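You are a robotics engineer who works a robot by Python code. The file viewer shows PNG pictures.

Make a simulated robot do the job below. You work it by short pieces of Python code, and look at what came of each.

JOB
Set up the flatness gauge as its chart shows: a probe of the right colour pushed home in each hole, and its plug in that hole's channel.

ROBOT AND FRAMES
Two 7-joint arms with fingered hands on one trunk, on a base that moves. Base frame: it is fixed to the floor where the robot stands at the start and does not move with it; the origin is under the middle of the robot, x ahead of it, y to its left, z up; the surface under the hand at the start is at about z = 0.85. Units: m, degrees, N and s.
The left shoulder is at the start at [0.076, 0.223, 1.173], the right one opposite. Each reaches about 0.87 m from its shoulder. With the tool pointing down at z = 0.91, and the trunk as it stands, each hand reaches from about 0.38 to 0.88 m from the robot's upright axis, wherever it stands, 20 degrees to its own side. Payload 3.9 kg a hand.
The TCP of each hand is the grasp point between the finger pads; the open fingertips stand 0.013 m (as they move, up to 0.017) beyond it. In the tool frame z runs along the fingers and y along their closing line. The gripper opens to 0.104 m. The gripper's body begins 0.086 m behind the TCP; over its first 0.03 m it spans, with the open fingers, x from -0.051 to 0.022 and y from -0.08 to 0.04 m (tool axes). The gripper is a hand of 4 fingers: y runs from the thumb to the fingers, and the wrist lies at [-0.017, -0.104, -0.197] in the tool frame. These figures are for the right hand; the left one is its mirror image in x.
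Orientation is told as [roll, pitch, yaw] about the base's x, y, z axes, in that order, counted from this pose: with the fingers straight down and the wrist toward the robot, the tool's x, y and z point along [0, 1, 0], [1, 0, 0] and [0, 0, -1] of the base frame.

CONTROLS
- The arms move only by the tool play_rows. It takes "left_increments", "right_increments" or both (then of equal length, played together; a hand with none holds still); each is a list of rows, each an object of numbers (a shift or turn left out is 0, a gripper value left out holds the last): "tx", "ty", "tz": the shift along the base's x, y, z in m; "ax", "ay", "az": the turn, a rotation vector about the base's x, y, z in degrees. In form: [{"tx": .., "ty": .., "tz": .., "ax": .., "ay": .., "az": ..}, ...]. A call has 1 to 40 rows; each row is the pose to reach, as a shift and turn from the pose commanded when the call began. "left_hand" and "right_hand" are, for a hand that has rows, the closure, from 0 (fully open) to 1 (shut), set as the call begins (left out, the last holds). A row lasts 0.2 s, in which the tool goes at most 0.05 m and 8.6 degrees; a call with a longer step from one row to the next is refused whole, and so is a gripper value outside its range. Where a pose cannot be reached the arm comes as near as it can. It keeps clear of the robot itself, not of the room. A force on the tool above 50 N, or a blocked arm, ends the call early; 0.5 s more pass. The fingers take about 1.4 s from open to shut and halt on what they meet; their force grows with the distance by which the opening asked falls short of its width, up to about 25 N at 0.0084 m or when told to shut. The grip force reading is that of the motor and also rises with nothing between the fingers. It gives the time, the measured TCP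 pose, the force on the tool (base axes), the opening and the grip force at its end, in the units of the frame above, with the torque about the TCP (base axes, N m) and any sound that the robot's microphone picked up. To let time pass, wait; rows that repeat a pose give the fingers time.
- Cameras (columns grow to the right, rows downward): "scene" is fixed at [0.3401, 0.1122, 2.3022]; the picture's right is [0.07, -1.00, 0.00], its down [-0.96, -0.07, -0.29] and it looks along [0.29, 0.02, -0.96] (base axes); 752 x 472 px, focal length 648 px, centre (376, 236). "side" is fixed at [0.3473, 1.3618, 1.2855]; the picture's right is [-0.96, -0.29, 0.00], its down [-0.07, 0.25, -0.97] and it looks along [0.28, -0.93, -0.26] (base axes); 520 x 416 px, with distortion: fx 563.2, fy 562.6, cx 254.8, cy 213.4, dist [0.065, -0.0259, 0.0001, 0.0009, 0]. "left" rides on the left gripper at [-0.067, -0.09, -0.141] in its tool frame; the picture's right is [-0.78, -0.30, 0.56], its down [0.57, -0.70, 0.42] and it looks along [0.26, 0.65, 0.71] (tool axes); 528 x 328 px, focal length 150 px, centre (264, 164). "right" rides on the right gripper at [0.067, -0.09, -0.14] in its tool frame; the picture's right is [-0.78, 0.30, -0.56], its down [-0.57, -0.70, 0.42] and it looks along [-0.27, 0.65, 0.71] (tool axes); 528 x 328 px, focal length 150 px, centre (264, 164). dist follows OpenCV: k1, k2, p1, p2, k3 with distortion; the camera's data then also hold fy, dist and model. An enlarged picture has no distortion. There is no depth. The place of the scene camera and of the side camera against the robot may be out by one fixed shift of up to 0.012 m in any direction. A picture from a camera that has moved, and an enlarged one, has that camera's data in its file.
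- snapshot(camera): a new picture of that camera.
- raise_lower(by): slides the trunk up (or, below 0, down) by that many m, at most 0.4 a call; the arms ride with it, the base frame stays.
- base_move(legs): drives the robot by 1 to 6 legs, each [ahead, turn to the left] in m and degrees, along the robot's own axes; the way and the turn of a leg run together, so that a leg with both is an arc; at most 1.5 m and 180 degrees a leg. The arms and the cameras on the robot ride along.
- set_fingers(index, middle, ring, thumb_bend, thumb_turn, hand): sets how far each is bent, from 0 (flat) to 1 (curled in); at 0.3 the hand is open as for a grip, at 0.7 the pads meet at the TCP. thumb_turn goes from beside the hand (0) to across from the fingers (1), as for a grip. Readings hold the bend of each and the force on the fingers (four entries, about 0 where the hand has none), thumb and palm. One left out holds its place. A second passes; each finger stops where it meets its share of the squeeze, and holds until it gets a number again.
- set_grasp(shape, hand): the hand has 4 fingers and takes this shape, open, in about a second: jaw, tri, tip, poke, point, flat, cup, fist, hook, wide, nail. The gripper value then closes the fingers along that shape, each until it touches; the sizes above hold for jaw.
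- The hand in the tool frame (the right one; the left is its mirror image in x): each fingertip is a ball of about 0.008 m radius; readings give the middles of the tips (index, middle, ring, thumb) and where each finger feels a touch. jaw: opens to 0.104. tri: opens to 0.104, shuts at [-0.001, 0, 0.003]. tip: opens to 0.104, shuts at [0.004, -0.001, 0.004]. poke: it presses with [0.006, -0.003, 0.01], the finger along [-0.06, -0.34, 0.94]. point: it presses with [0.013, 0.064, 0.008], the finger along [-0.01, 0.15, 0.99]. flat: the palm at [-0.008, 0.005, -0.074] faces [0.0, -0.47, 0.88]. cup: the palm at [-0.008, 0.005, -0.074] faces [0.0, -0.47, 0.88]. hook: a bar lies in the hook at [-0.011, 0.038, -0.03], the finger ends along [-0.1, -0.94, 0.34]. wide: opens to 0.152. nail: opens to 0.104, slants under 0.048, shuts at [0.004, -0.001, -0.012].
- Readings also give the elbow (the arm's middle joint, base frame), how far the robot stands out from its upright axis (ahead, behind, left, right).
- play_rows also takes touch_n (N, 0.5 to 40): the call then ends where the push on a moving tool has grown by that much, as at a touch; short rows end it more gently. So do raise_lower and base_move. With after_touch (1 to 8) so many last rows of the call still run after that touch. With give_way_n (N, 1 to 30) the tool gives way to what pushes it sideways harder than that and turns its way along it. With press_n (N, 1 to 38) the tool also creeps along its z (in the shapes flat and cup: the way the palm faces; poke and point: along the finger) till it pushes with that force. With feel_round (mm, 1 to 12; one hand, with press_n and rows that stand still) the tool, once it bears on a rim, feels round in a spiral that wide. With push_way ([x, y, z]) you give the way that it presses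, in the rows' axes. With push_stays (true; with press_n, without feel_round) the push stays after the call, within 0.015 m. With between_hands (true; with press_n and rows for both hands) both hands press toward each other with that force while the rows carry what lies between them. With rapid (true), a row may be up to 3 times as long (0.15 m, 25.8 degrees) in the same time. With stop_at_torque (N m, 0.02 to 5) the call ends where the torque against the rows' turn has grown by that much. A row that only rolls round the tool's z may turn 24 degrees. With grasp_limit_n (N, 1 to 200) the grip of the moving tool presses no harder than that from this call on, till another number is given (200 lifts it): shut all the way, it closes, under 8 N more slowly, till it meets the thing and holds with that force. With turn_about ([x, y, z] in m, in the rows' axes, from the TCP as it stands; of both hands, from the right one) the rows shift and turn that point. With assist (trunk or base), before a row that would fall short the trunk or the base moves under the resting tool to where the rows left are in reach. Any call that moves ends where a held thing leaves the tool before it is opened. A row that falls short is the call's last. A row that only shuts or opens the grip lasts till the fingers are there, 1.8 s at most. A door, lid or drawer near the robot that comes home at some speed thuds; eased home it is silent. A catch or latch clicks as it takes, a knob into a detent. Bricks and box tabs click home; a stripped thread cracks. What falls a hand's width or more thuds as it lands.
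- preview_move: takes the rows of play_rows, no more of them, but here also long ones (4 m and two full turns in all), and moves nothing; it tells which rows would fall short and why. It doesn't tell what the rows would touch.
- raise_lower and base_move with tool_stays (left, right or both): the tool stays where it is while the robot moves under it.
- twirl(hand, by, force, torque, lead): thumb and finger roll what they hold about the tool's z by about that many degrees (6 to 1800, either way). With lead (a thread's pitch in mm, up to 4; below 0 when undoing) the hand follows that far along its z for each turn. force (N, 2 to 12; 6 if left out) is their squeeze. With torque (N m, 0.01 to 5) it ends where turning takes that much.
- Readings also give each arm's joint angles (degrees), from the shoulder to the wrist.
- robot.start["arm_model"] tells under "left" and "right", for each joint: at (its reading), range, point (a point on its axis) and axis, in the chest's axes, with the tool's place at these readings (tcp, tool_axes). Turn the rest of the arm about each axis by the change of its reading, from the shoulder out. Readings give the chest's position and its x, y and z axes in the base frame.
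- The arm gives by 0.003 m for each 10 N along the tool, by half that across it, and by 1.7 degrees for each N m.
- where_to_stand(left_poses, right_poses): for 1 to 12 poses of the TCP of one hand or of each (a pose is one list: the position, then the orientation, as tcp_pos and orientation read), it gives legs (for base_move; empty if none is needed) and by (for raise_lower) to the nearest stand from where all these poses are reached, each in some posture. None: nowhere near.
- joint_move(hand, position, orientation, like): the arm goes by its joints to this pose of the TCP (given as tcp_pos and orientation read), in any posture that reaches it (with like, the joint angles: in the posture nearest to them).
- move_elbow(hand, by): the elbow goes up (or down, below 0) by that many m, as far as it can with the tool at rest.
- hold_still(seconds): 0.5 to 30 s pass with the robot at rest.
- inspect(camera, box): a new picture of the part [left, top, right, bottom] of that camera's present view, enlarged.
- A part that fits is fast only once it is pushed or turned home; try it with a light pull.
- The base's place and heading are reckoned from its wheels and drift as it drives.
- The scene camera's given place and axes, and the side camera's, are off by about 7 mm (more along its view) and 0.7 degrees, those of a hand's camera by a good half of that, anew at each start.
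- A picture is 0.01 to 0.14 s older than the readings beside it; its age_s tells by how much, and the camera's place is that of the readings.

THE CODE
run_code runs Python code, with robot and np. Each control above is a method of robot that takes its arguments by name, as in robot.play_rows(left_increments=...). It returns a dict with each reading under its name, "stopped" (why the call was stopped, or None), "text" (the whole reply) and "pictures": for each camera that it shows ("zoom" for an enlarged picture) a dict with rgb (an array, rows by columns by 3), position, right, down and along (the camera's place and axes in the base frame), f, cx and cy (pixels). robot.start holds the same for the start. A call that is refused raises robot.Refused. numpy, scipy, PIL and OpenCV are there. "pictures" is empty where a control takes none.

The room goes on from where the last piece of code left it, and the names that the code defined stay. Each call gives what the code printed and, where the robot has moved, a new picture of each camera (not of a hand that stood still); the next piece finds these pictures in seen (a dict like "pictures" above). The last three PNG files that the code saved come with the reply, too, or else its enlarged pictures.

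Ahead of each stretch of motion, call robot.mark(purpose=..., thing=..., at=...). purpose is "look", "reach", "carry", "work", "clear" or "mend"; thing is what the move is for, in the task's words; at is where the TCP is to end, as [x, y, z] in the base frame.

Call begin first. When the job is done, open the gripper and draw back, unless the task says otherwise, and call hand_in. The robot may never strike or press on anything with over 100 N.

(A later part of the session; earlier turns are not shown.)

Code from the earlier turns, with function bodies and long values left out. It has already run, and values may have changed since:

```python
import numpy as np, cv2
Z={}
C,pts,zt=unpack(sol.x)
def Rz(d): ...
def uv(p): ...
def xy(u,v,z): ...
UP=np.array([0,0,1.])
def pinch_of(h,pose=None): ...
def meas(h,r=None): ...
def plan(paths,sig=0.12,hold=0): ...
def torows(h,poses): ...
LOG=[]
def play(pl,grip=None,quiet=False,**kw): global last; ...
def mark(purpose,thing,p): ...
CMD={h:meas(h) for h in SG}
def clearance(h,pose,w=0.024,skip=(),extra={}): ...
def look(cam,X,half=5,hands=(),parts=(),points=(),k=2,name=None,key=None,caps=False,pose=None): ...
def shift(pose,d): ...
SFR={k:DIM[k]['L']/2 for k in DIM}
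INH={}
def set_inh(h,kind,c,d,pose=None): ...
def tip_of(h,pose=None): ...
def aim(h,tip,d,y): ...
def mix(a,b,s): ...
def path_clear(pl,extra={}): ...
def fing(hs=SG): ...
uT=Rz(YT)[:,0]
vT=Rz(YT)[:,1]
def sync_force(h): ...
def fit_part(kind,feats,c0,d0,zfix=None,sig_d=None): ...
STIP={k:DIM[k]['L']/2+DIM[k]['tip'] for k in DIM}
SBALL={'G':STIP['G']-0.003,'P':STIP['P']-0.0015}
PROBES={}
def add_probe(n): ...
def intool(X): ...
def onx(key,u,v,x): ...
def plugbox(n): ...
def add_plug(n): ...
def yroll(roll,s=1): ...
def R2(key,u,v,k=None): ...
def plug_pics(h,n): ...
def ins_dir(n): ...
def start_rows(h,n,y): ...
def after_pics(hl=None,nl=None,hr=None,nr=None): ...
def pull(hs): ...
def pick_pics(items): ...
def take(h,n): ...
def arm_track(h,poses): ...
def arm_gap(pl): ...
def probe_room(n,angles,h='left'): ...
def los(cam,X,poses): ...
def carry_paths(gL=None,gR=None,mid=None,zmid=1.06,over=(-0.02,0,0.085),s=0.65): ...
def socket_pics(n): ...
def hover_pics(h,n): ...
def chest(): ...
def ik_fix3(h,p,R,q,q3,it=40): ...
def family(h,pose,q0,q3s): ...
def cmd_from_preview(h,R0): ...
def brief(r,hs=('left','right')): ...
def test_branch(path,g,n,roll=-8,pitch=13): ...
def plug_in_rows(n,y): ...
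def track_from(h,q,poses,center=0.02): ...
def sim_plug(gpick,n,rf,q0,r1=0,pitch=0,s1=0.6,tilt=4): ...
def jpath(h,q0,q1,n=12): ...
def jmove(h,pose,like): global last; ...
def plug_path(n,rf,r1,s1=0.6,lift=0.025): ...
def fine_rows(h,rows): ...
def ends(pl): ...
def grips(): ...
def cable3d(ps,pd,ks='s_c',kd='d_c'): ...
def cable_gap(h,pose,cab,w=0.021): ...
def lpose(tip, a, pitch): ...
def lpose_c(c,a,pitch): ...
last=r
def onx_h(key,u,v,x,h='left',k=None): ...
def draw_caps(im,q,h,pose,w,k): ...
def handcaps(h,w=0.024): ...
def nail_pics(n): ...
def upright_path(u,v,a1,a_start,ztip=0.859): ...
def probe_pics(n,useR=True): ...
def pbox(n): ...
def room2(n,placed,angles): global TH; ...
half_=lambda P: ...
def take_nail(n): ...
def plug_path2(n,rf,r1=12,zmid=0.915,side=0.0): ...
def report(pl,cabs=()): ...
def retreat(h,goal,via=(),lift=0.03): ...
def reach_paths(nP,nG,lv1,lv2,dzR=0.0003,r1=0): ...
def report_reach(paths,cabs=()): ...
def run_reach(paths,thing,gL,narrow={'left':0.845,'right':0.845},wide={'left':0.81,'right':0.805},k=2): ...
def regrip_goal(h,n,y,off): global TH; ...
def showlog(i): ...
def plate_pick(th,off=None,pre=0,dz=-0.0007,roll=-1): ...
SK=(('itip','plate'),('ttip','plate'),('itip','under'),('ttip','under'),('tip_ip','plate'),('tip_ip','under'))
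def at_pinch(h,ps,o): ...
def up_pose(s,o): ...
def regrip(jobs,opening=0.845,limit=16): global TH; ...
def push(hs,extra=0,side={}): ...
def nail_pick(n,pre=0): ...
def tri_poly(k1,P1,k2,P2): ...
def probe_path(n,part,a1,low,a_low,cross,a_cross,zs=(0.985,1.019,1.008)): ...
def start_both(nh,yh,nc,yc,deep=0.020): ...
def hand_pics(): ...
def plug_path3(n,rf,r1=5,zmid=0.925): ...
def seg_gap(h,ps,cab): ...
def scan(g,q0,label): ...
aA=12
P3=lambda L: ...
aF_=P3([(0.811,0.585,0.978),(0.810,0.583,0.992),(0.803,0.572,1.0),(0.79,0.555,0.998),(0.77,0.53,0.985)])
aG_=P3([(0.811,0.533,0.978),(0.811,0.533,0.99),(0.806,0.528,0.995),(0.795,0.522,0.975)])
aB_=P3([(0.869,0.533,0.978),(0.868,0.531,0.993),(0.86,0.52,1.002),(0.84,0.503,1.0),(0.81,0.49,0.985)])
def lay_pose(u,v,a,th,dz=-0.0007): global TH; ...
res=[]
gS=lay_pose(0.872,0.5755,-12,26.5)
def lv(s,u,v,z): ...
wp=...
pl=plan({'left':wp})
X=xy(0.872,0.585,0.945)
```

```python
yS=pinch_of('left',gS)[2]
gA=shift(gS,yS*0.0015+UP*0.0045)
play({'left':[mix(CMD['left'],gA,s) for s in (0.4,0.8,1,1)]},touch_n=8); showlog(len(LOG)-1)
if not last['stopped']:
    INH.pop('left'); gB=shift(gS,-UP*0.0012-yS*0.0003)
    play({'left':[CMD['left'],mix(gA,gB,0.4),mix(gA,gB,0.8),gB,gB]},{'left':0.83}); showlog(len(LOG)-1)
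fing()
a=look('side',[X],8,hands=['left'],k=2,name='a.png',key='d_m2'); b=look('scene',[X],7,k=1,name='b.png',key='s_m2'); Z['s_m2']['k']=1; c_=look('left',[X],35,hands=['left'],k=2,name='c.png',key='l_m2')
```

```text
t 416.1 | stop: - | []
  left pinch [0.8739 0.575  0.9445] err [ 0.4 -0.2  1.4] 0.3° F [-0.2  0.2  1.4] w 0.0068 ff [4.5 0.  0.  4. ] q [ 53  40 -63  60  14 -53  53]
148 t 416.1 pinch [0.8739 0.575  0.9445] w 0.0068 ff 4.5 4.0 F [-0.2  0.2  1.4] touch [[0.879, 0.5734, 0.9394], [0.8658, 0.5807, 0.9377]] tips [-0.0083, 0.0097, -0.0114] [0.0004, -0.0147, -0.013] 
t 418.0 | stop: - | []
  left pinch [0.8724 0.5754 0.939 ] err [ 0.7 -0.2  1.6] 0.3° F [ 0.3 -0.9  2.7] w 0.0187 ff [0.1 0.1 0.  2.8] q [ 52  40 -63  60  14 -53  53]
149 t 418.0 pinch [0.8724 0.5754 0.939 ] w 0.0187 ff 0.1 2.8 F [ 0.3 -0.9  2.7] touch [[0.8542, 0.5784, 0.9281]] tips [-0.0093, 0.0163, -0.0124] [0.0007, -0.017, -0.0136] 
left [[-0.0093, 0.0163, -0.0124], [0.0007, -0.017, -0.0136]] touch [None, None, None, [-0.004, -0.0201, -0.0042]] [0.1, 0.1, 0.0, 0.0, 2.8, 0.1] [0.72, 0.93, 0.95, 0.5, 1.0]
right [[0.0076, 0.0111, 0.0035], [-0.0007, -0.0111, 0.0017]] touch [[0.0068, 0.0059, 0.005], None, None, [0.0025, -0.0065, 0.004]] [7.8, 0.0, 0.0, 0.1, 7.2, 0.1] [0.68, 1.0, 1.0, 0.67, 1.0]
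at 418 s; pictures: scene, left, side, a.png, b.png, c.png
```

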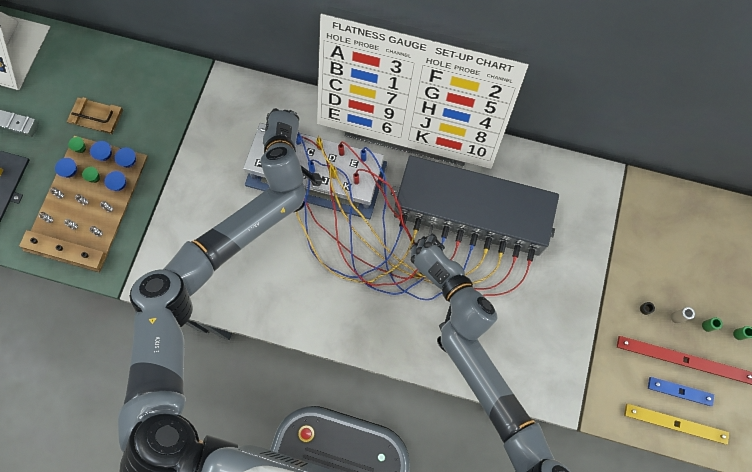

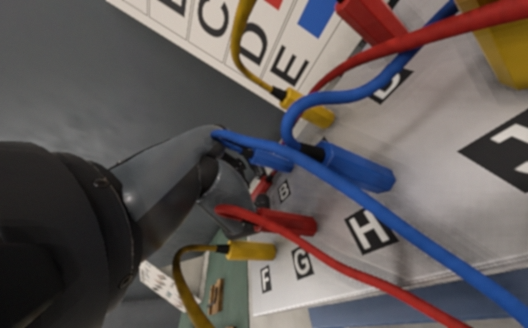

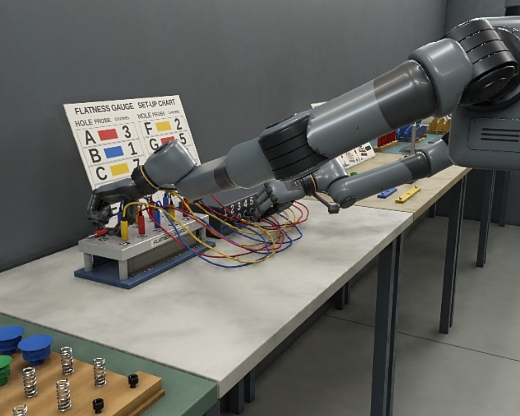

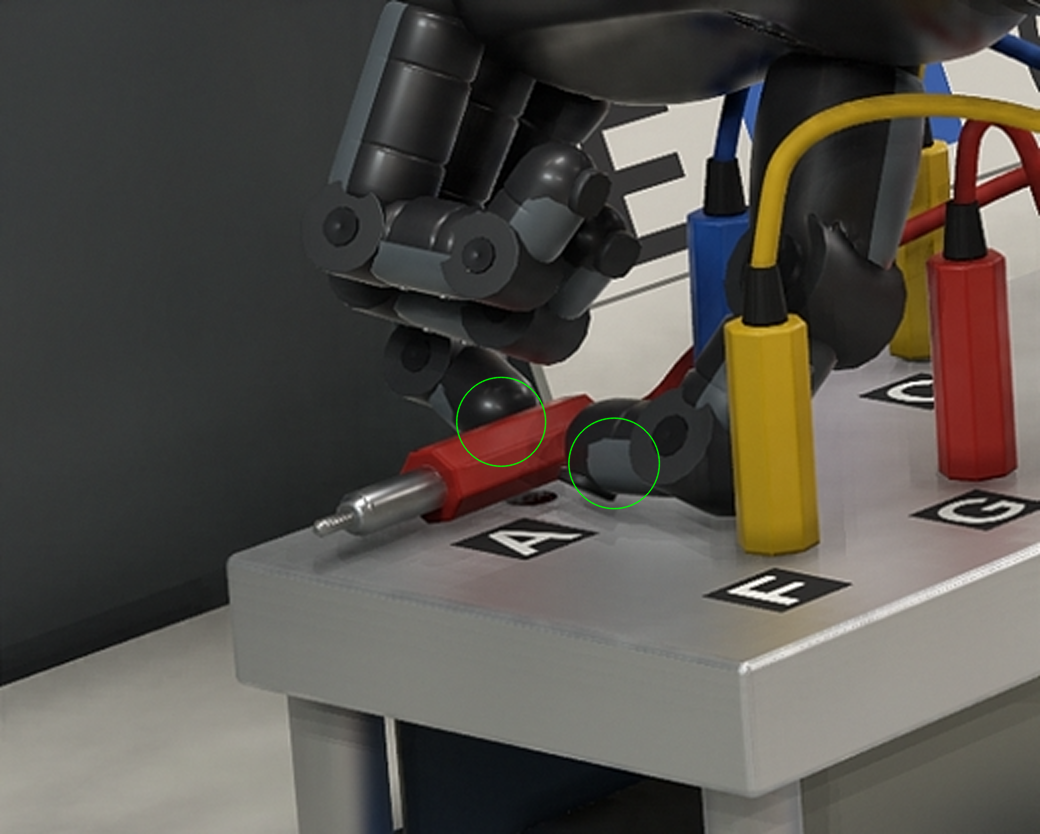

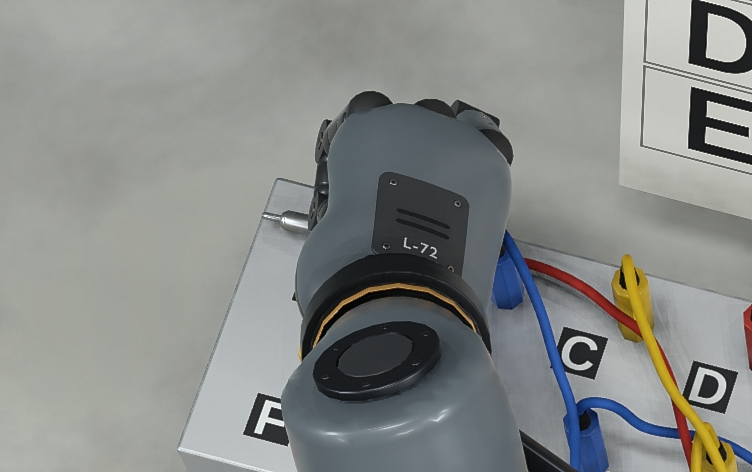

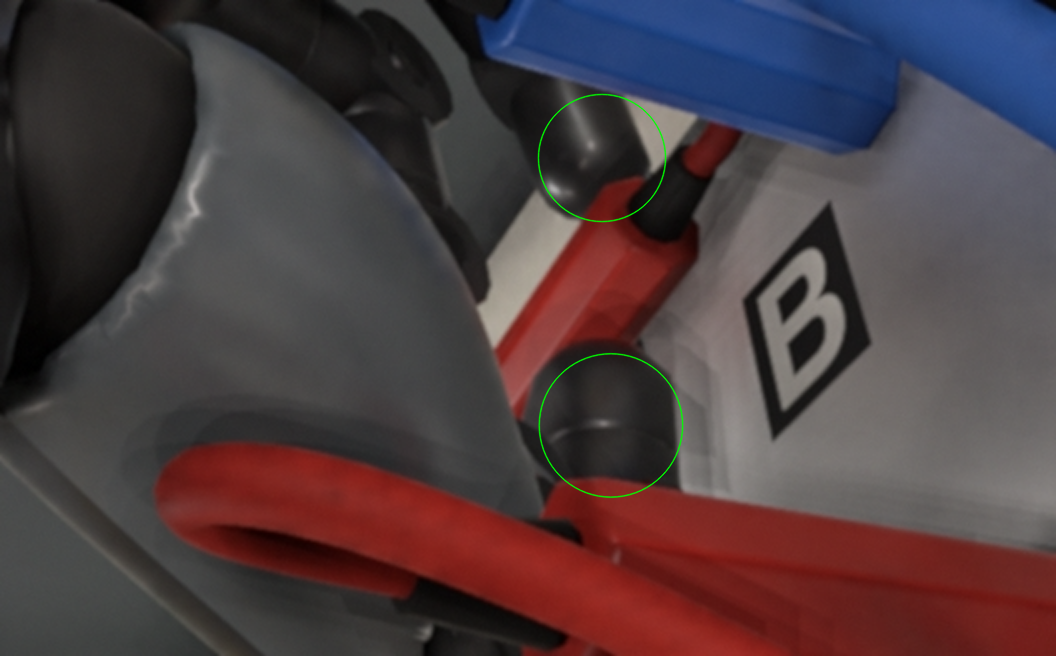

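```python
fe=[('d_m2',322,526,SBALL['P']),('d_m2',430,487,SFR['P']),('s_m2',265,216,SBALL['P']),('s_m2',305,224,None),('l_m2',648,222,-SFR['P'])]
c,d,e=fit_part('P',fe,xy(0.875,0.585,0.937),vT.copy(),sig_d=20); print(e,uv(c),np.degrees(np.arcsin(uv(d))))
cM,dM=c,d
ps=meas('left'); y=pinch_of('left',ps)[2]; yy=np.cross(d,UP); yy/=np.linalg.norm(yy)
for i in (0,3):
    t=ps[0]+ps[1]@np.array(last['left_fingertips'][i]); print('tip rel. probe: along %.1f, y %.1f, up %.1f'%tuple(1000*np.array([(t-c)@d,(t-c)@yy,(t-c)@np.cross(yy,d)])))
prt=[('P',c,d,yy)]
a=look('side',[c],5,parts=prt,k=2,name='a.png'); c_=look('left',[c],25,parts=prt,k=2,name='c.png')
```

```text
[0.3 0.4 0.3 0.1 1.6] [0.8748 0.5844 0.937 ] [-3.5979 86.3875  0.3244]
tip rel. probe: along -14.0, y 13.6, up 3.0
tip rel. probe: along -4.7, y -19.9, up 2.1
at 418 s; pictures: a.png, c.png
```

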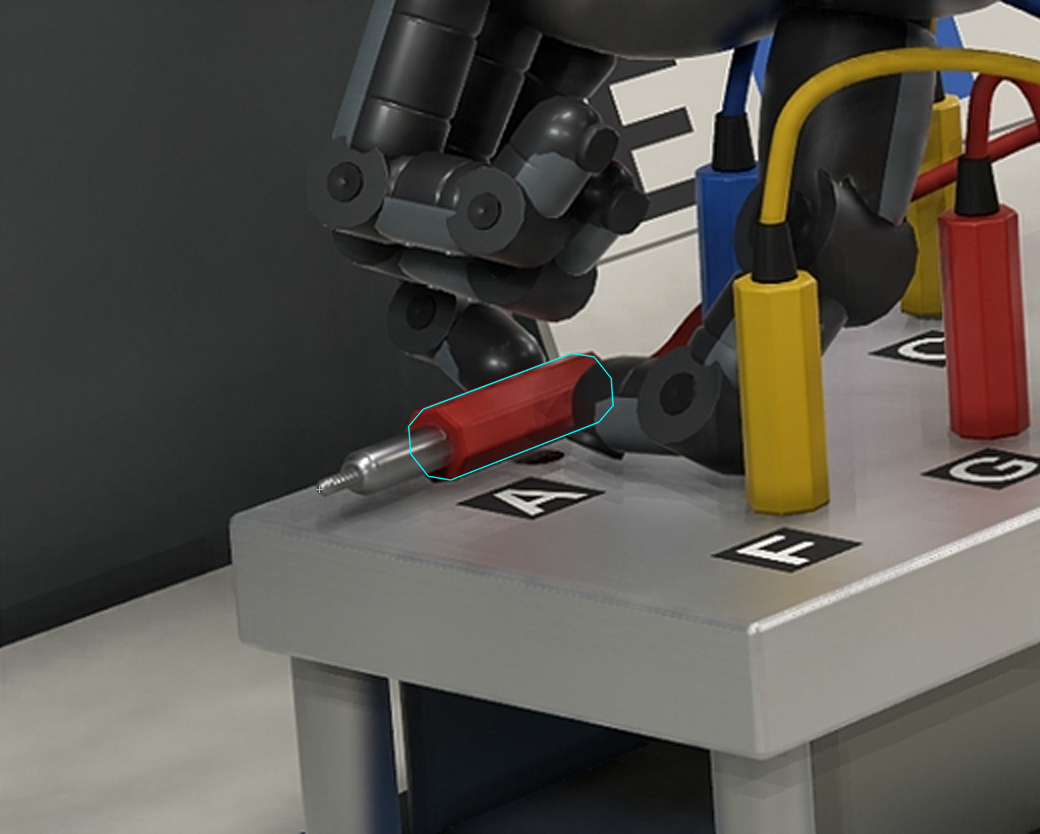

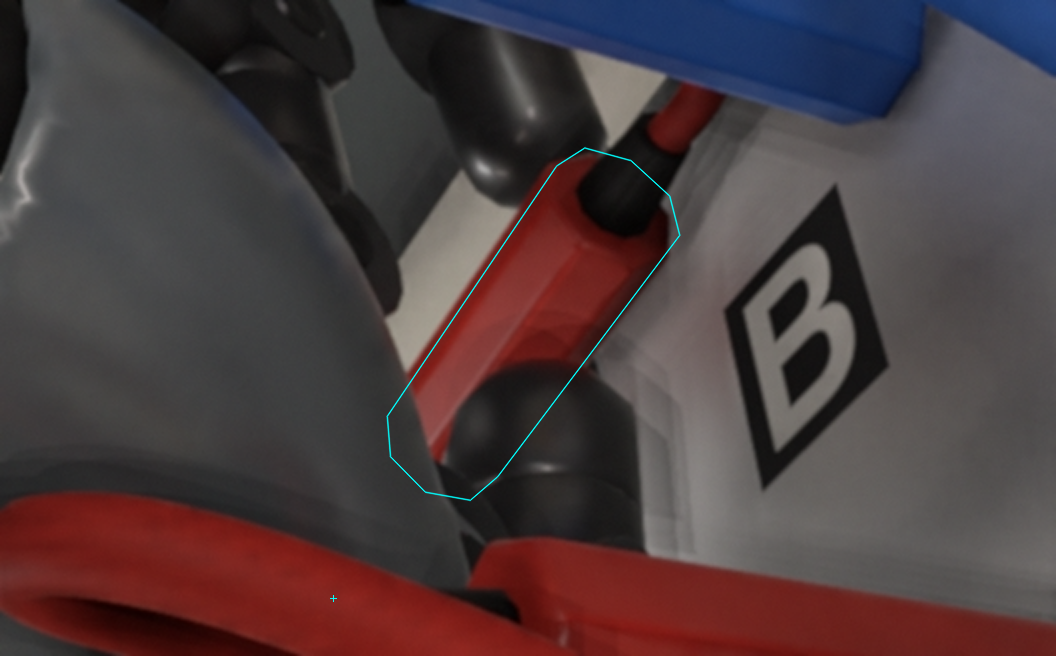

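```python
play({'left':[CMD['left']]*4},{'left':1.0},grasp_limit_n=9)
grips(); showlog(len(LOG)-1)
a=look('side',[cM],5,k=2,name='a.png',key='d_m2'); b=look('scene',[X],7,k=1,name='b.png',key='s_m2'); Z['s_m2']['k']=1; c_=look('left',[cM],25,hands=['left'],k=2,name='c.png',key='l_m2')
```

```text
t 419.6 | stop: - | []
  left pinch [0.8723 0.5754 0.9388] err [ 0.6 -0.2  1.4] 0.3° F [0.1 0.3 2.7] w 0.0103 ff [6.8 0.1 0.  7.3] q [ 52  40 -63  60  13 -53  53]
left w 0.0103 [6.8 7.3] contacts d,y,n [-1.3  6.   1.9] [ 5.9 -9.9  0.9]
right w 0.0076 [8.1 7.9] contacts d,y,n [-0.9  7.  -2.2] [-1.1 -4.3 -1.1]
150 t 419.6 pinch [0.8723 0.5754 0.9388] w 0.0103 ff 6.8 7.3 F [ 0.6 -0.3  3. ] touch [[0.8778, 0.5724, 0.9376], [0.8637, 0.5826, 0.9359]] tips [-0.0082, 0.0114, -0.013] [0.0017, -0.0132, -0.0136]
at 420 s; pictures: scene, left, side, a.png, b.png, c.png
```

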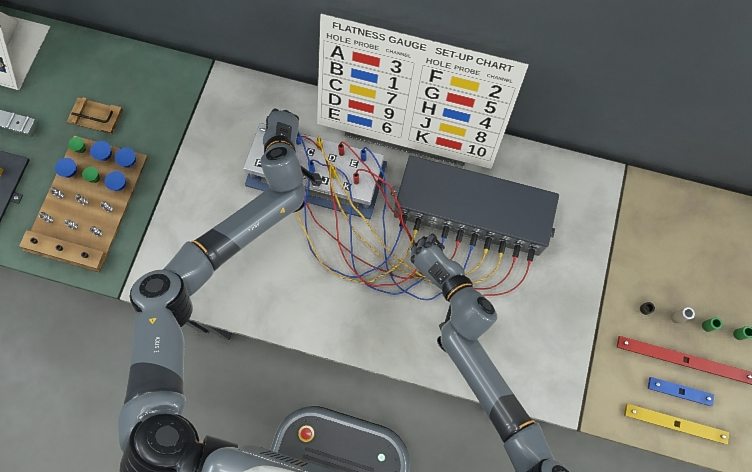

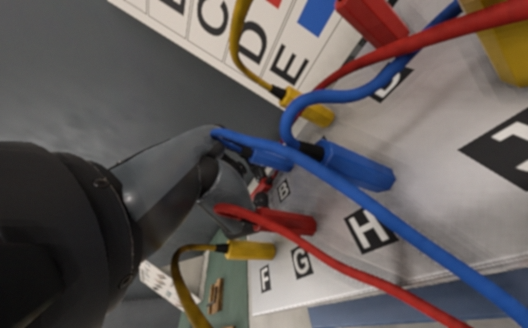

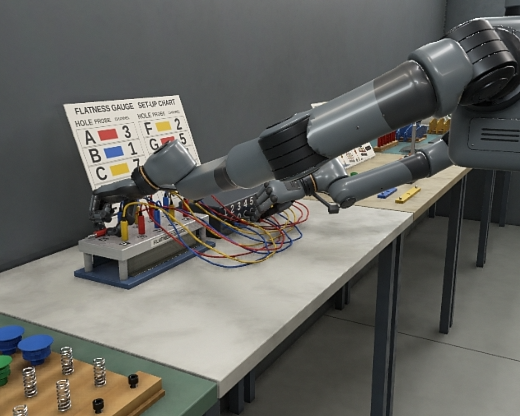

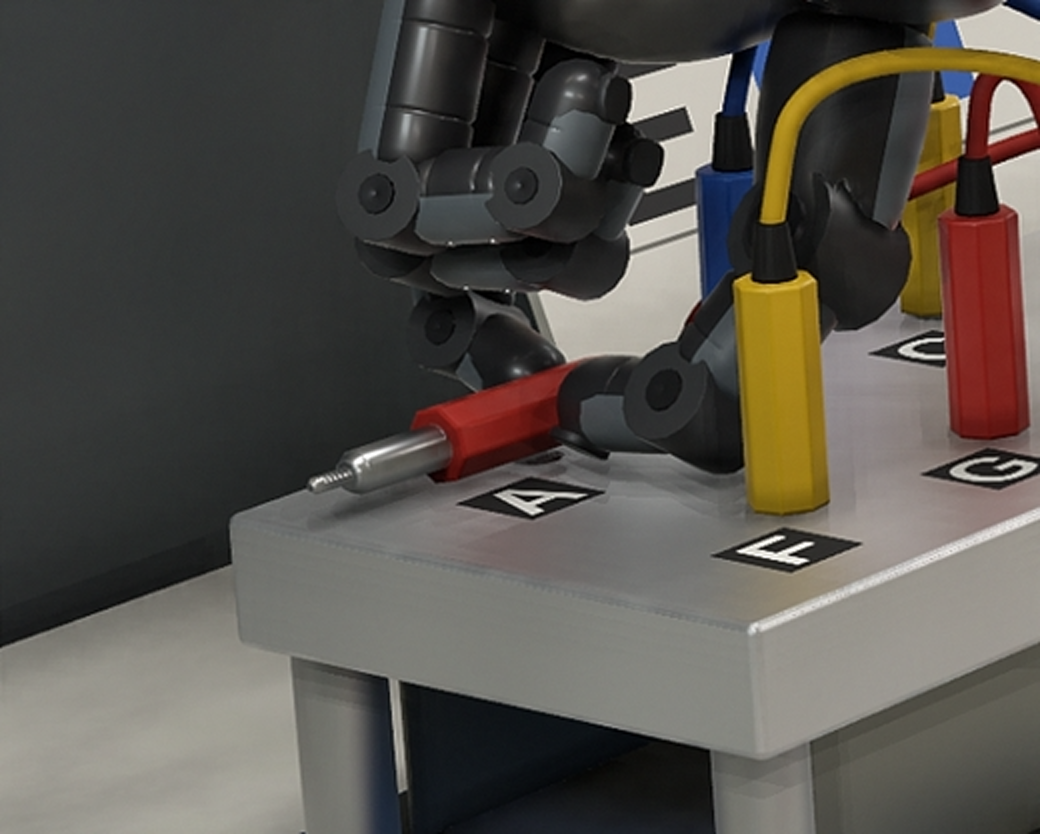

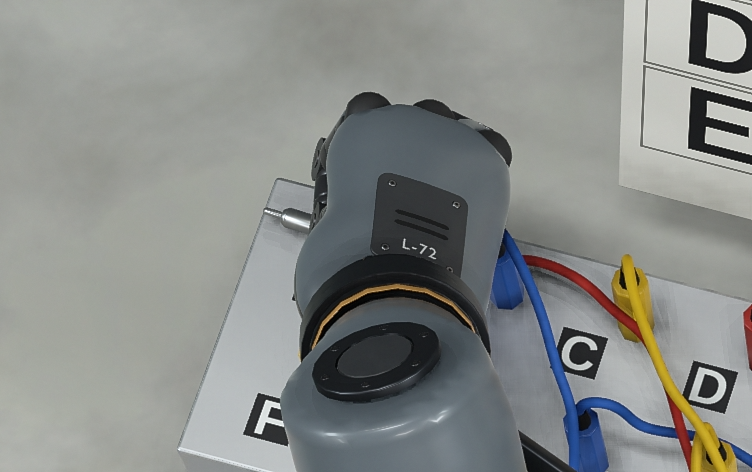

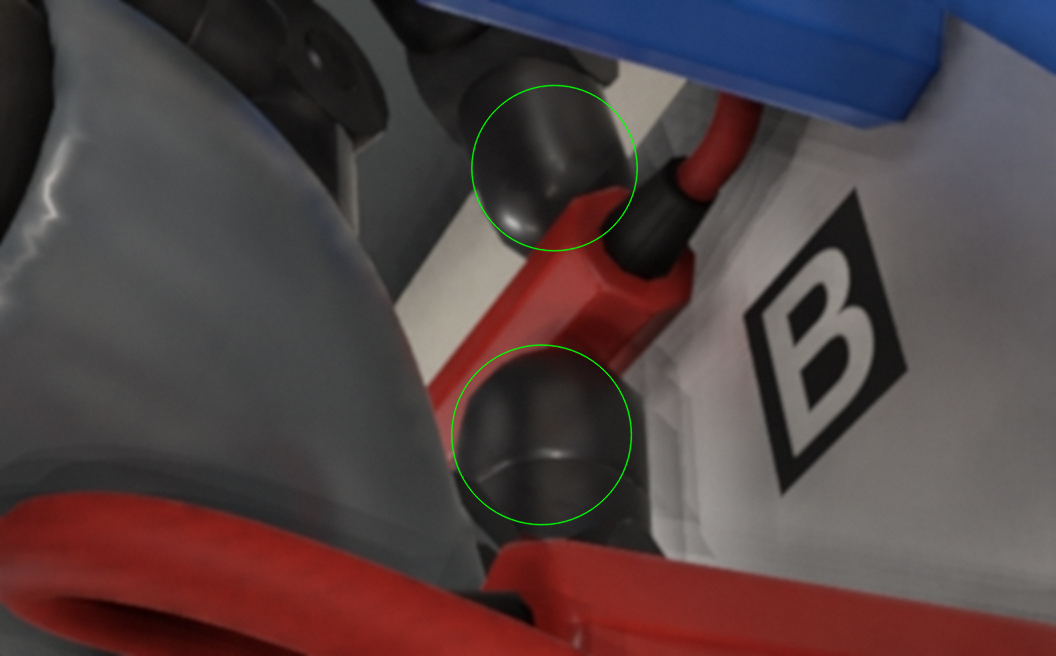

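```python
fe=[('d_m2',315,485,SBALL['P']),('d_m2',433,445,SFR['P']),('s_m2',267,211,SBALL['P']),('s_m2',305,222,None),('l_m2',630,252,-SFR['P'])]
c,d,e=fit_part('P',fe,cM,dM,sig_d=20); print(e,uv(c),np.degrees(np.arcsin(uv(d))))
set_inh('left','P',c,d,meas('left'))
a0=CMD['left']; yA=Rz(aA)@uT
gL=aim('left',pts['A']+UP*0.008,-UP,yA); print(uv(pinch_of('left',gL)[0]))
def lv(s,u,v,z): return at_pinch('left',mix(a0,gL,s),xy(u,v,z))
wp=[shift(a0,UP*0.008)+(0.03,),shift(a0,UP*0.03)+(0.06,),lv(0.3,0.871,0.578,0.99)+(0.09,28),lv(0.65,0.869,0.583,1.003)+(0.1,28),shift(gL,UP*0.006)+(0.1,28),gL+(0.03,)]
pl=plan({'left':wp})
for ps in pl['left']: print(np.round(uv(pinch_of('left',ps)[0]),3),np.round(uv(tip_of('left',ps)),3),clearance('left',ps,0.010,skip=SK,extra=PROBES))
tr=arm_gap(pl)
print(np.round(track_from('left',last['left_joint angles'],fine_rows('left',pl['left']),0.0)[-1]))
for dep in (0.013,0.016,0.019): print(dep,clearance('left',aim('left',pts['A']-UP*dep,-UP,yA),0.009,extra=PROBES))
```

```text
[0.2 0.6 0.5 0.1 2. ] [0.8727 0.5845 0.9368] [ 1.9614 88.0134  0.3152]
left in hand: c [ 9.1 -1.5 -1.1] d(deg y,n) [-10.  -18.6]
[0.8684 0.5871 0.9955]
[0.872 0.576 0.938] [0.874 0.633 0.937] {'plate': (4, 'thumb'), 'prG': (5, 'thumb'), 'prF': (4, 'thumb'), 'prB': (12, 'palm')}
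[0.872 0.576 0.942] [0.874 0.633 0.94 ] {'plate': (8, 'thumb'), 'prG': (6, 'thumb'), 'prF': (4, 'thumb'), 'prB': (15, 'palm')}
[0.872 0.576 0.949] [0.874 0.633 0.948] {'plate': (15, 'thumb'), 'prG': (9, 'thumb'), 'prF': (5, 'thumb')}
[0.872 0.576 0.96 ] [0.874 0.633 0.958] {'prG': (13, 'thumb'), 'prF': (9, 'thumb')}
[0.872 0.576 0.968] [0.873 0.633 0.965] {'prG': (19, 'thumb'), 'prF': (11, 'thumb')}
[0.872 0.576 0.974] [0.873 0.633 0.965] {'prF': (12, 'thumb')}
[0.871 0.577 0.978] [0.872 0.632 0.964] {'prF': (13, 'tip_ip')}
[0.871 0.577 0.983] [0.872 0.631 0.964] {'prF': (14, 'tip_ip')}
[0.871 0.578 0.987] [0.871 0.63  0.963] {'prF': (15, 'tip_ip')}
[0.871 0.578 0.991] [0.871 0.628 0.962] {'prF': (16, 'tip_ip')}
[0.871 0.579 0.993] [0.87  0.626 0.96 ] {'prF': (17, 'tip_ip')}
[0.87  0.58  0.996] [0.869 0.623 0.958] {'prF': (18, 'tip_ip')}
[0.87  0.581 0.998] [0.869 0.621 0.956] {'prF': (18, 'tip_ip')}
[0.87  0.582 1.   ] [0.869 0.617 0.955] {'prF': (19, 'tip_ip')}
[0.869 0.582 1.002] [0.868 0.614 0.954] {'prF': (20, 'tip_ip')}
[0.869 0.583 1.003] [0.868 0.61  0.952] {}
[0.869 0.584 1.003] [0.868 0.606 0.95 ] {'prF': (20, 'tip_ip')}
[0.869 0.585 1.003] [0.868 0.602 0.948] {'prF': (19, 'tip_ip')}
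[0.869 0.586 1.003] [0.868 0.597 0.946] {'prF': (19, 'tip_ip')}
[0.869 0.586 1.002] [0.868 0.593 0.945] {'prF': (18, 'tip_ip')}
[0.869 0.587 1.002] [0.869 0.588 0.944] {'prF': (17, 'tip_ip')}
[0.868 0.587 0.999] [0.869 0.586 0.942] {'prF': (15, 'tip_ip')}
[0.868 0.587 0.996] [0.869 0.585 0.939] {'prF': (13, 'tip_ip')}
[0.868 0.587 0.996] [0.869 0.585 0.938] {'prF': (13, 'tip_ip')}
axis gap between arms min 0.376 at row 0 {'left': 'err 0.0000 margin 55', 'right': 'err 0.0000 margin 52'}
[ 38.  44. -21.  57.  98. -35.  24.   0.]
0.013 {'plate': (9, 'mr'), 'prF': (4, 'thumb')}
0.016 {'plate': (6, 'mr'), 'prF': (4, 'thumb')}
0.019 {'plate': (3, 'mr'), 'prF': (4, 'thumb')}
at 420 s; pictures: none, as the robot has not moved
```

```python
for a_ in (0,4,8): print(a_,clearance('left',aim('left',pts['A']-UP*0.016,-UP,Rz(a_)@uT),0.009,extra=PROBES))
aA=5; yA=Rz(aA)@uT
gL=aim('left',pts['A']+UP*0.008,-UP,yA)
wp=[shift(a0,UP*0.008)+(0.03,),shift(a0,UP*0.03)+(0.06,),lv(0.3,0.871,0.578,0.99)+(0.09,28),lv(0.65,0.869,0.583,1.003)+(0.1,28),shift(gL,UP*0.006)+(0.1,28),gL+(0.03,)]
pl=plan({'left':wp}); path_clear(pl,PROBES); tr=arm_gap(pl)
print(np.round(track_from('left',last['left_joint angles'],fine_rows('left',pl['left']),0.0)[-1]))
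pv=robot.preview_move(left_increments=torows('left',pl['left']))['text']; print(pv[:40])
if pv.startswith('every row'):
    mark('mend','red probe upright over hole A',gL[0])
    play(pl); grips(); probe_pics('A')
```

```text
0 {'plate': (6, 'mr'), 'prF': (11, 'thumb')}
4 {'plate': (6, 'mr'), 'prF': (9, 'thumb')}
8 {'plate': (6, 'mr'), 'prF': (6, 'thumb')}
left 24 rows; least clearance {'plate': (-1, 'ttip', 0), 'prG': (4, 'thumb', 0), 'prF': (4, 'thumb', 0), 'prB': (12, 'palm', 0), 'tip-plate': (6, '', 0)}
axis gap between arms min 0.376 at row 0 {'left': 'err 0.0000 margin 40', 'right': 'err 0.0000 margin 52'}
[ 46.  41. -17.  42. 105. -47.   7.   0.]
every row is in reach
left fingertips at
t 422.4 | stop: stopped in row 12 (left hand): the held thing left the tool; the commanded  | []
  left pinch [0.8715 0.5783 0.9932] err [0. 0. 0.] 0.0° F [-0.5 -1.7 -0.3] w 0.0 ff [0. 0. 0. 0.] q [ 49  49 -49  70  40 -47  47]
right w 0.0067 [7.6 7.3] contacts d,y,n [-0.7  6.2 -1.9] [ 0.1 -6.8 -1.2]
left-camera rows start at 656
at 422 s; pictures: scene, left, side, a.png, b.png, c.png
```

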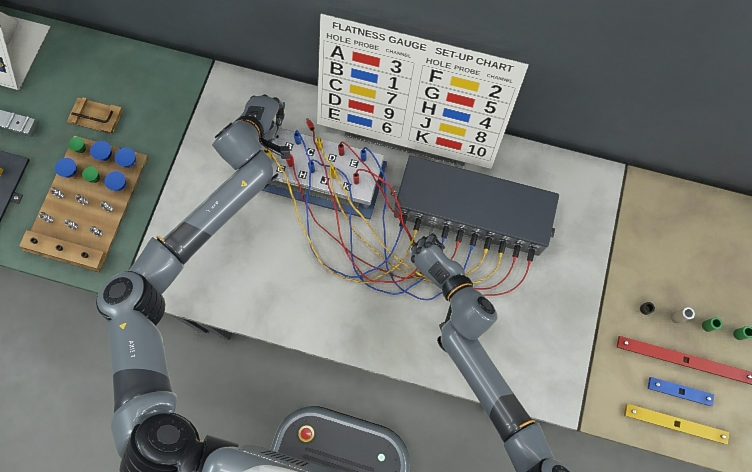

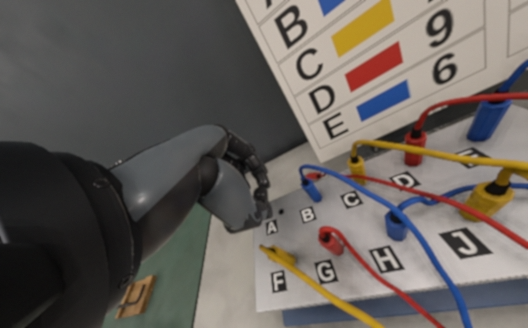

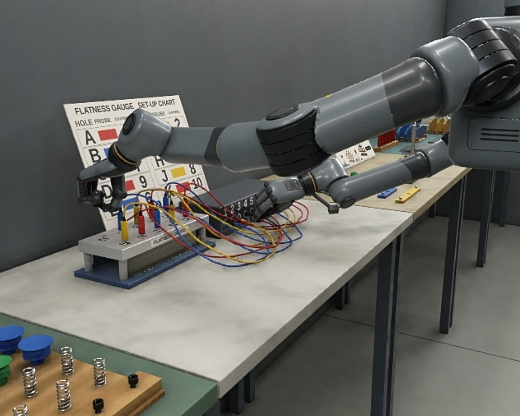

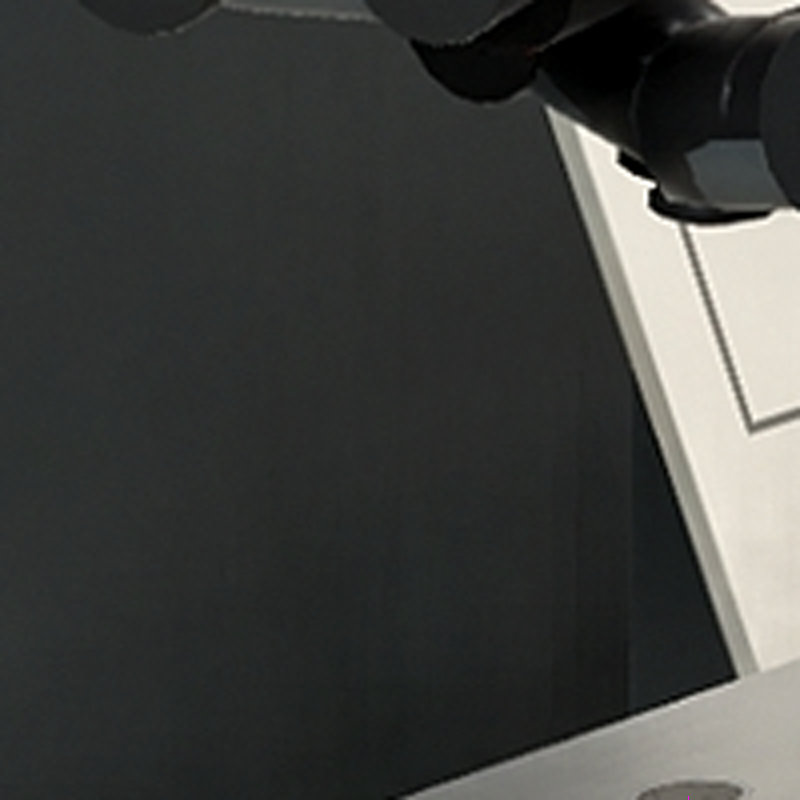

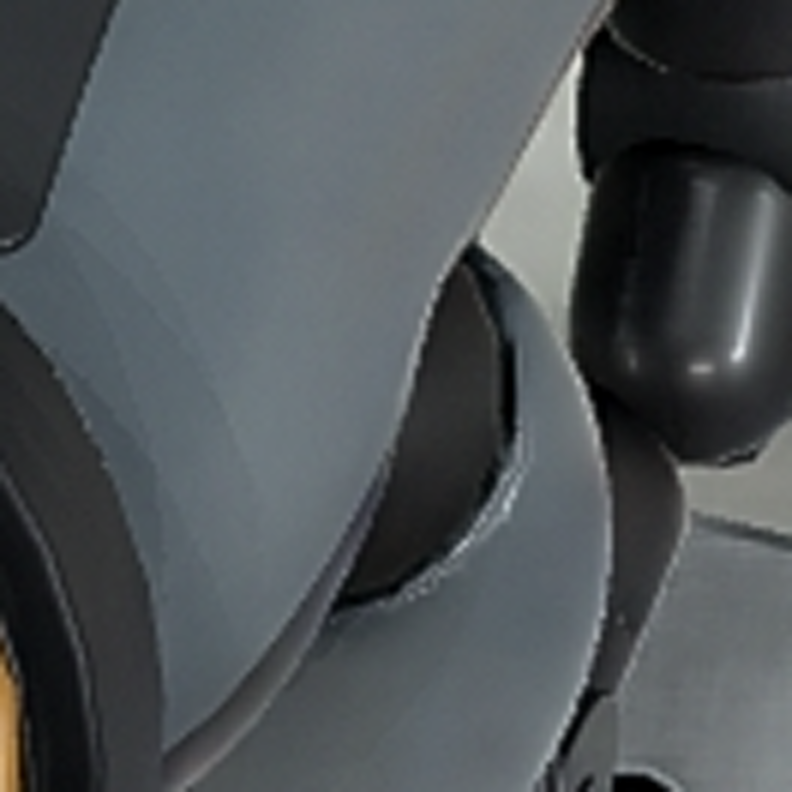

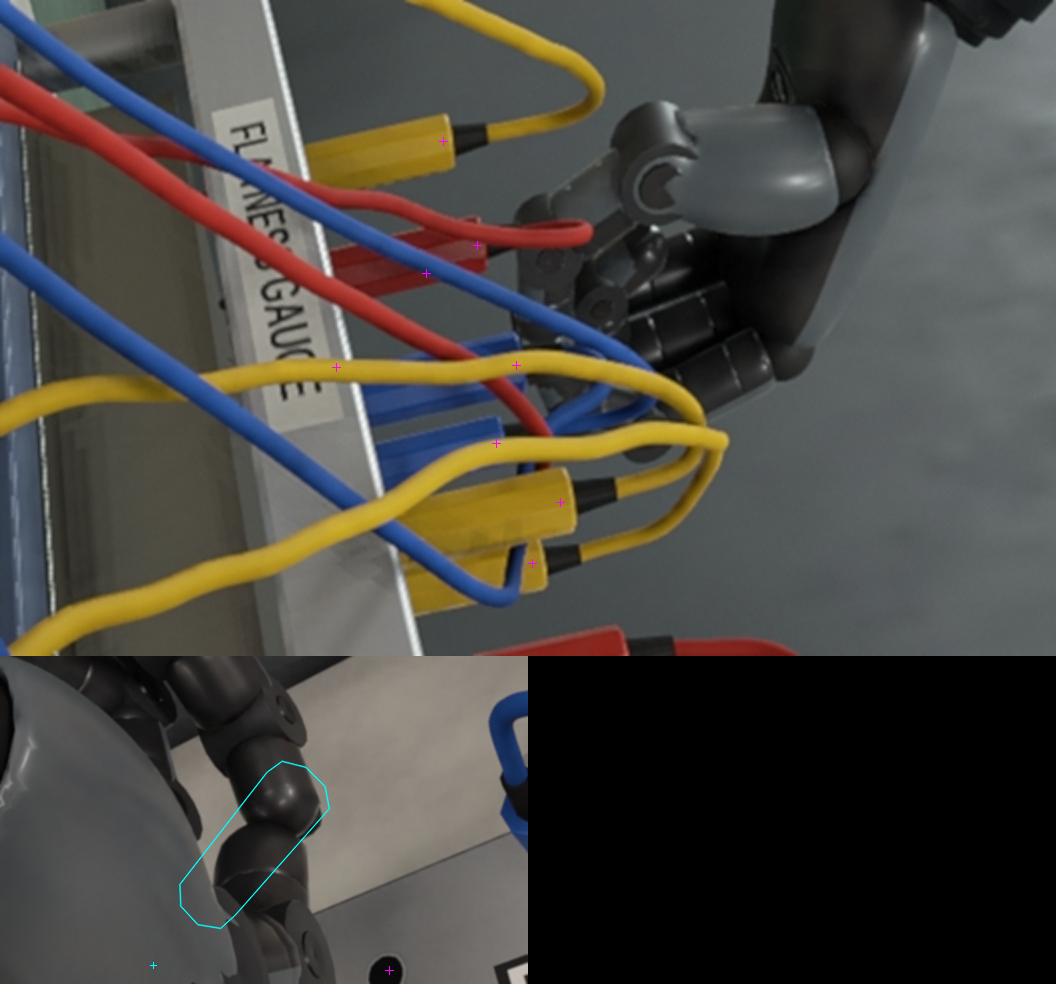

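```python
print(last['text'][-300:]); print(last.get('heard'))
INH.pop('left')
X=xy(0.905,0.51,0.92)
a=look('side',[X],8,k=2,name='a.png',key='d_m2'); b=look('scene',[X],7,k=2,name='b.png',key='s_m2'); c_=look('left',[X],30,k=2,name='c.png',key='l_m2')
```

```text
ing: [0.154, 0.2457, -13.6]
stands out: [0.818, 0.237, 0.468, 0.475]
chest position: [0.152, 0.2443, 1.273]
chest axes: [[0.971, -0.2389, -0.0005], [0.2389, 0.971, 0.0006], [0.0003, -0.0007, 1.0]]
stopped in row 12 (left hand): the held thing left the tool; the commanded pose is now the measured one
None
at 422 s; pictures: a.png, b.png, c.png
```

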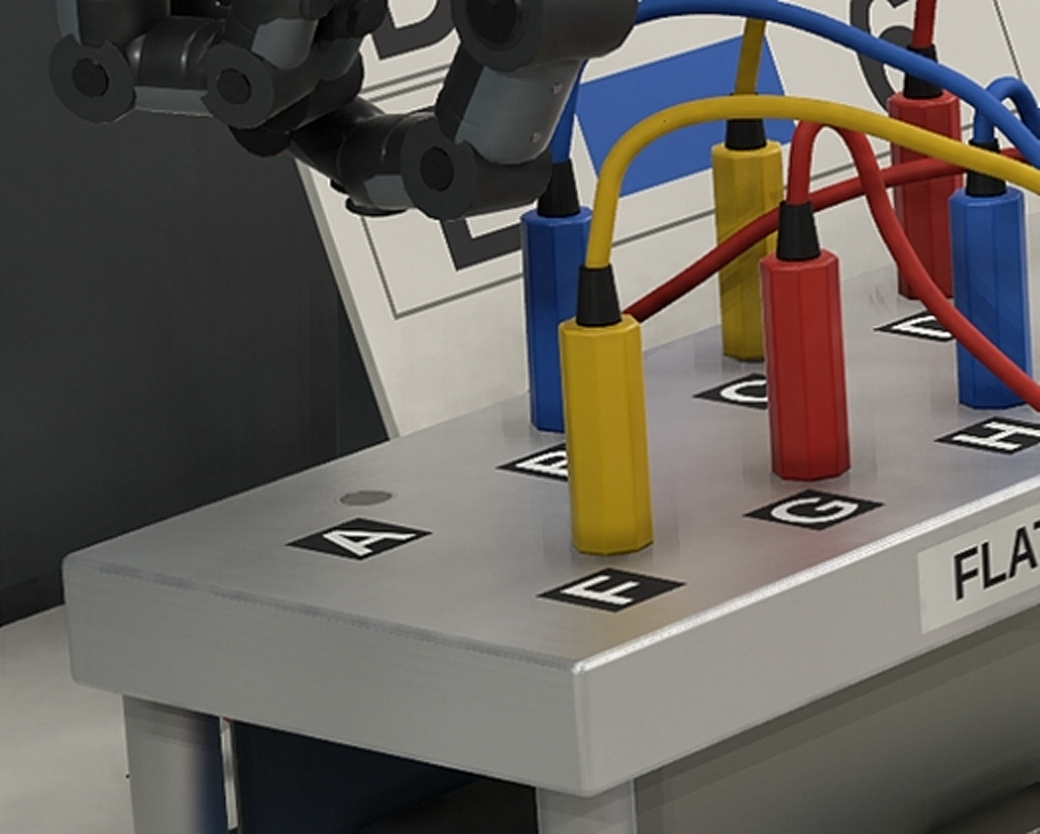

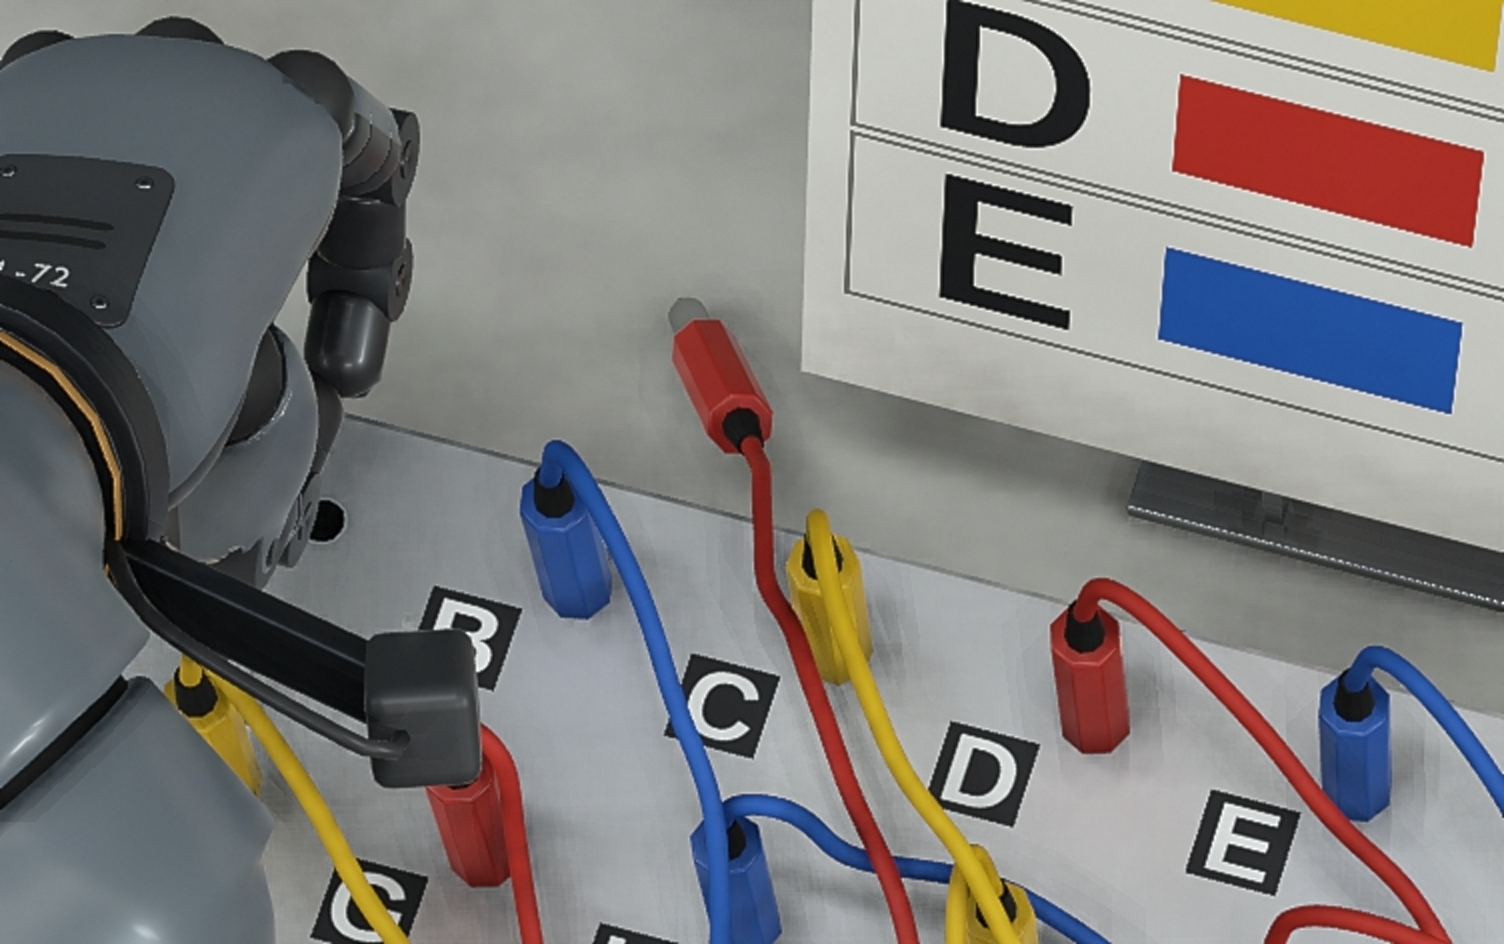

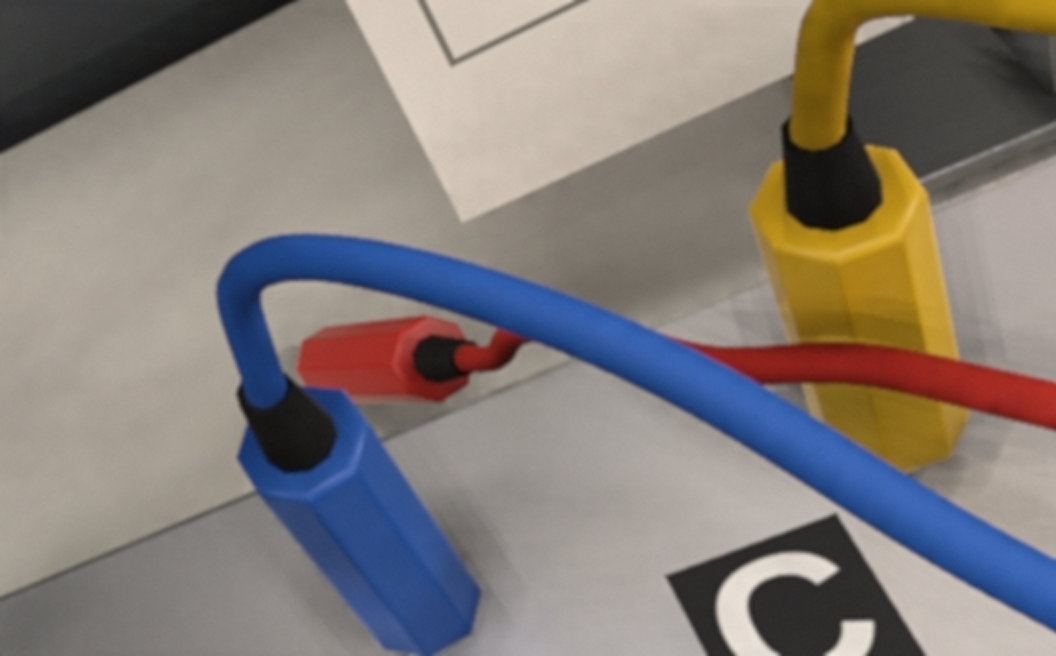

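```python
fe=[('s_m2',738,420,-SFR['P']),('s_m2',698,345,SFR['P']),('s_m2',686,312,None),('l_m2',432,358,-SFR['P']),('l_m2',322,362,SFR['P'])]
c,d,e=fit_part('P',fe,xy(0.93,0.52,0.89),xy(0.5,0.3,-0.8),sig_d=30); print(e,'c',uv(c),'d',uv(d),'tip',uv(c+d*STIP['P']),'rear',uv(c-d*SFR['P']))
cM,dM=c,d
cA=tri_poly('s_m2',[(748,440),(762,470),(764,520),(768,585),(795,640),(820,710),(850,790),(880,860),(905,940)],'d_m2',[(560,370),(630,318),(700,270),(780,222),(860,188),(950,165),(1040,152),(1140,150)])
print([np.round(uv(x),3).tolist() for x in cA])
def tri(*fs):
    A=np.zeros((3,3)); b=np.zeros(3)
    for f in fs:
        o,w=R2(*f); M=np.eye(3)-np.outer(w,w); A+=M; b+=M@o
    X=np.linalg.solve(A,b); return X,[round(np.linalg.norm(np.cross(X-R2(*f)[0],R2(*f)[1]))*1000,1) for f in fs]
X_,e=tri(('s_m2',802,371),('l_m2',462,221)); print('chart corner',uv(X_),e)
X_,e=tri(('s_m2',846,292),('l_m2',453,63),('d_m2',396,317)); print('chart inner corner',uv(X_),e)
X_,e=tri(('s_m2',852,130),('d_m2',350,176)); print('chart line',uv(X_),e)
b=look('scene',[xy(0.76,0.40,0.92)],16,k=2,name='b.png',key='s_w'); a=look('side',[xy(0.76,0.43,0.92)],18,k=2,name='a.png',key='d_w')
```

```text
[0.2 0.4 0.4 0.6 1.6] c [0.9427 0.5335 0.8749] d [ 0.6424  0.4677 -0.6071] tip [0.9737 0.5561 0.8456] rear [0.9304 0.5245 0.8866]
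[[0.89, 0.502, 0.935], [0.871, 0.494, 0.95], [0.858, 0.483, 0.959], [0.843, 0.473, 0.966], [0.827, 0.462, 0.97], [0.815, 0.453, 0.971]]
chart corner [0.9356 0.5111 0.9066] [np.float64(0.6), np.float64(0.6)]
chart inner corner [0.9415 0.5021 0.9329] [np.float64(0.8), np.float64(0.9), np.float64(0.4)]
chart line [0.9574 0.501  0.9611] [np.float64(4.6), np.float64(4.6)]
at 422 s; pictures: b.png, a.png
```

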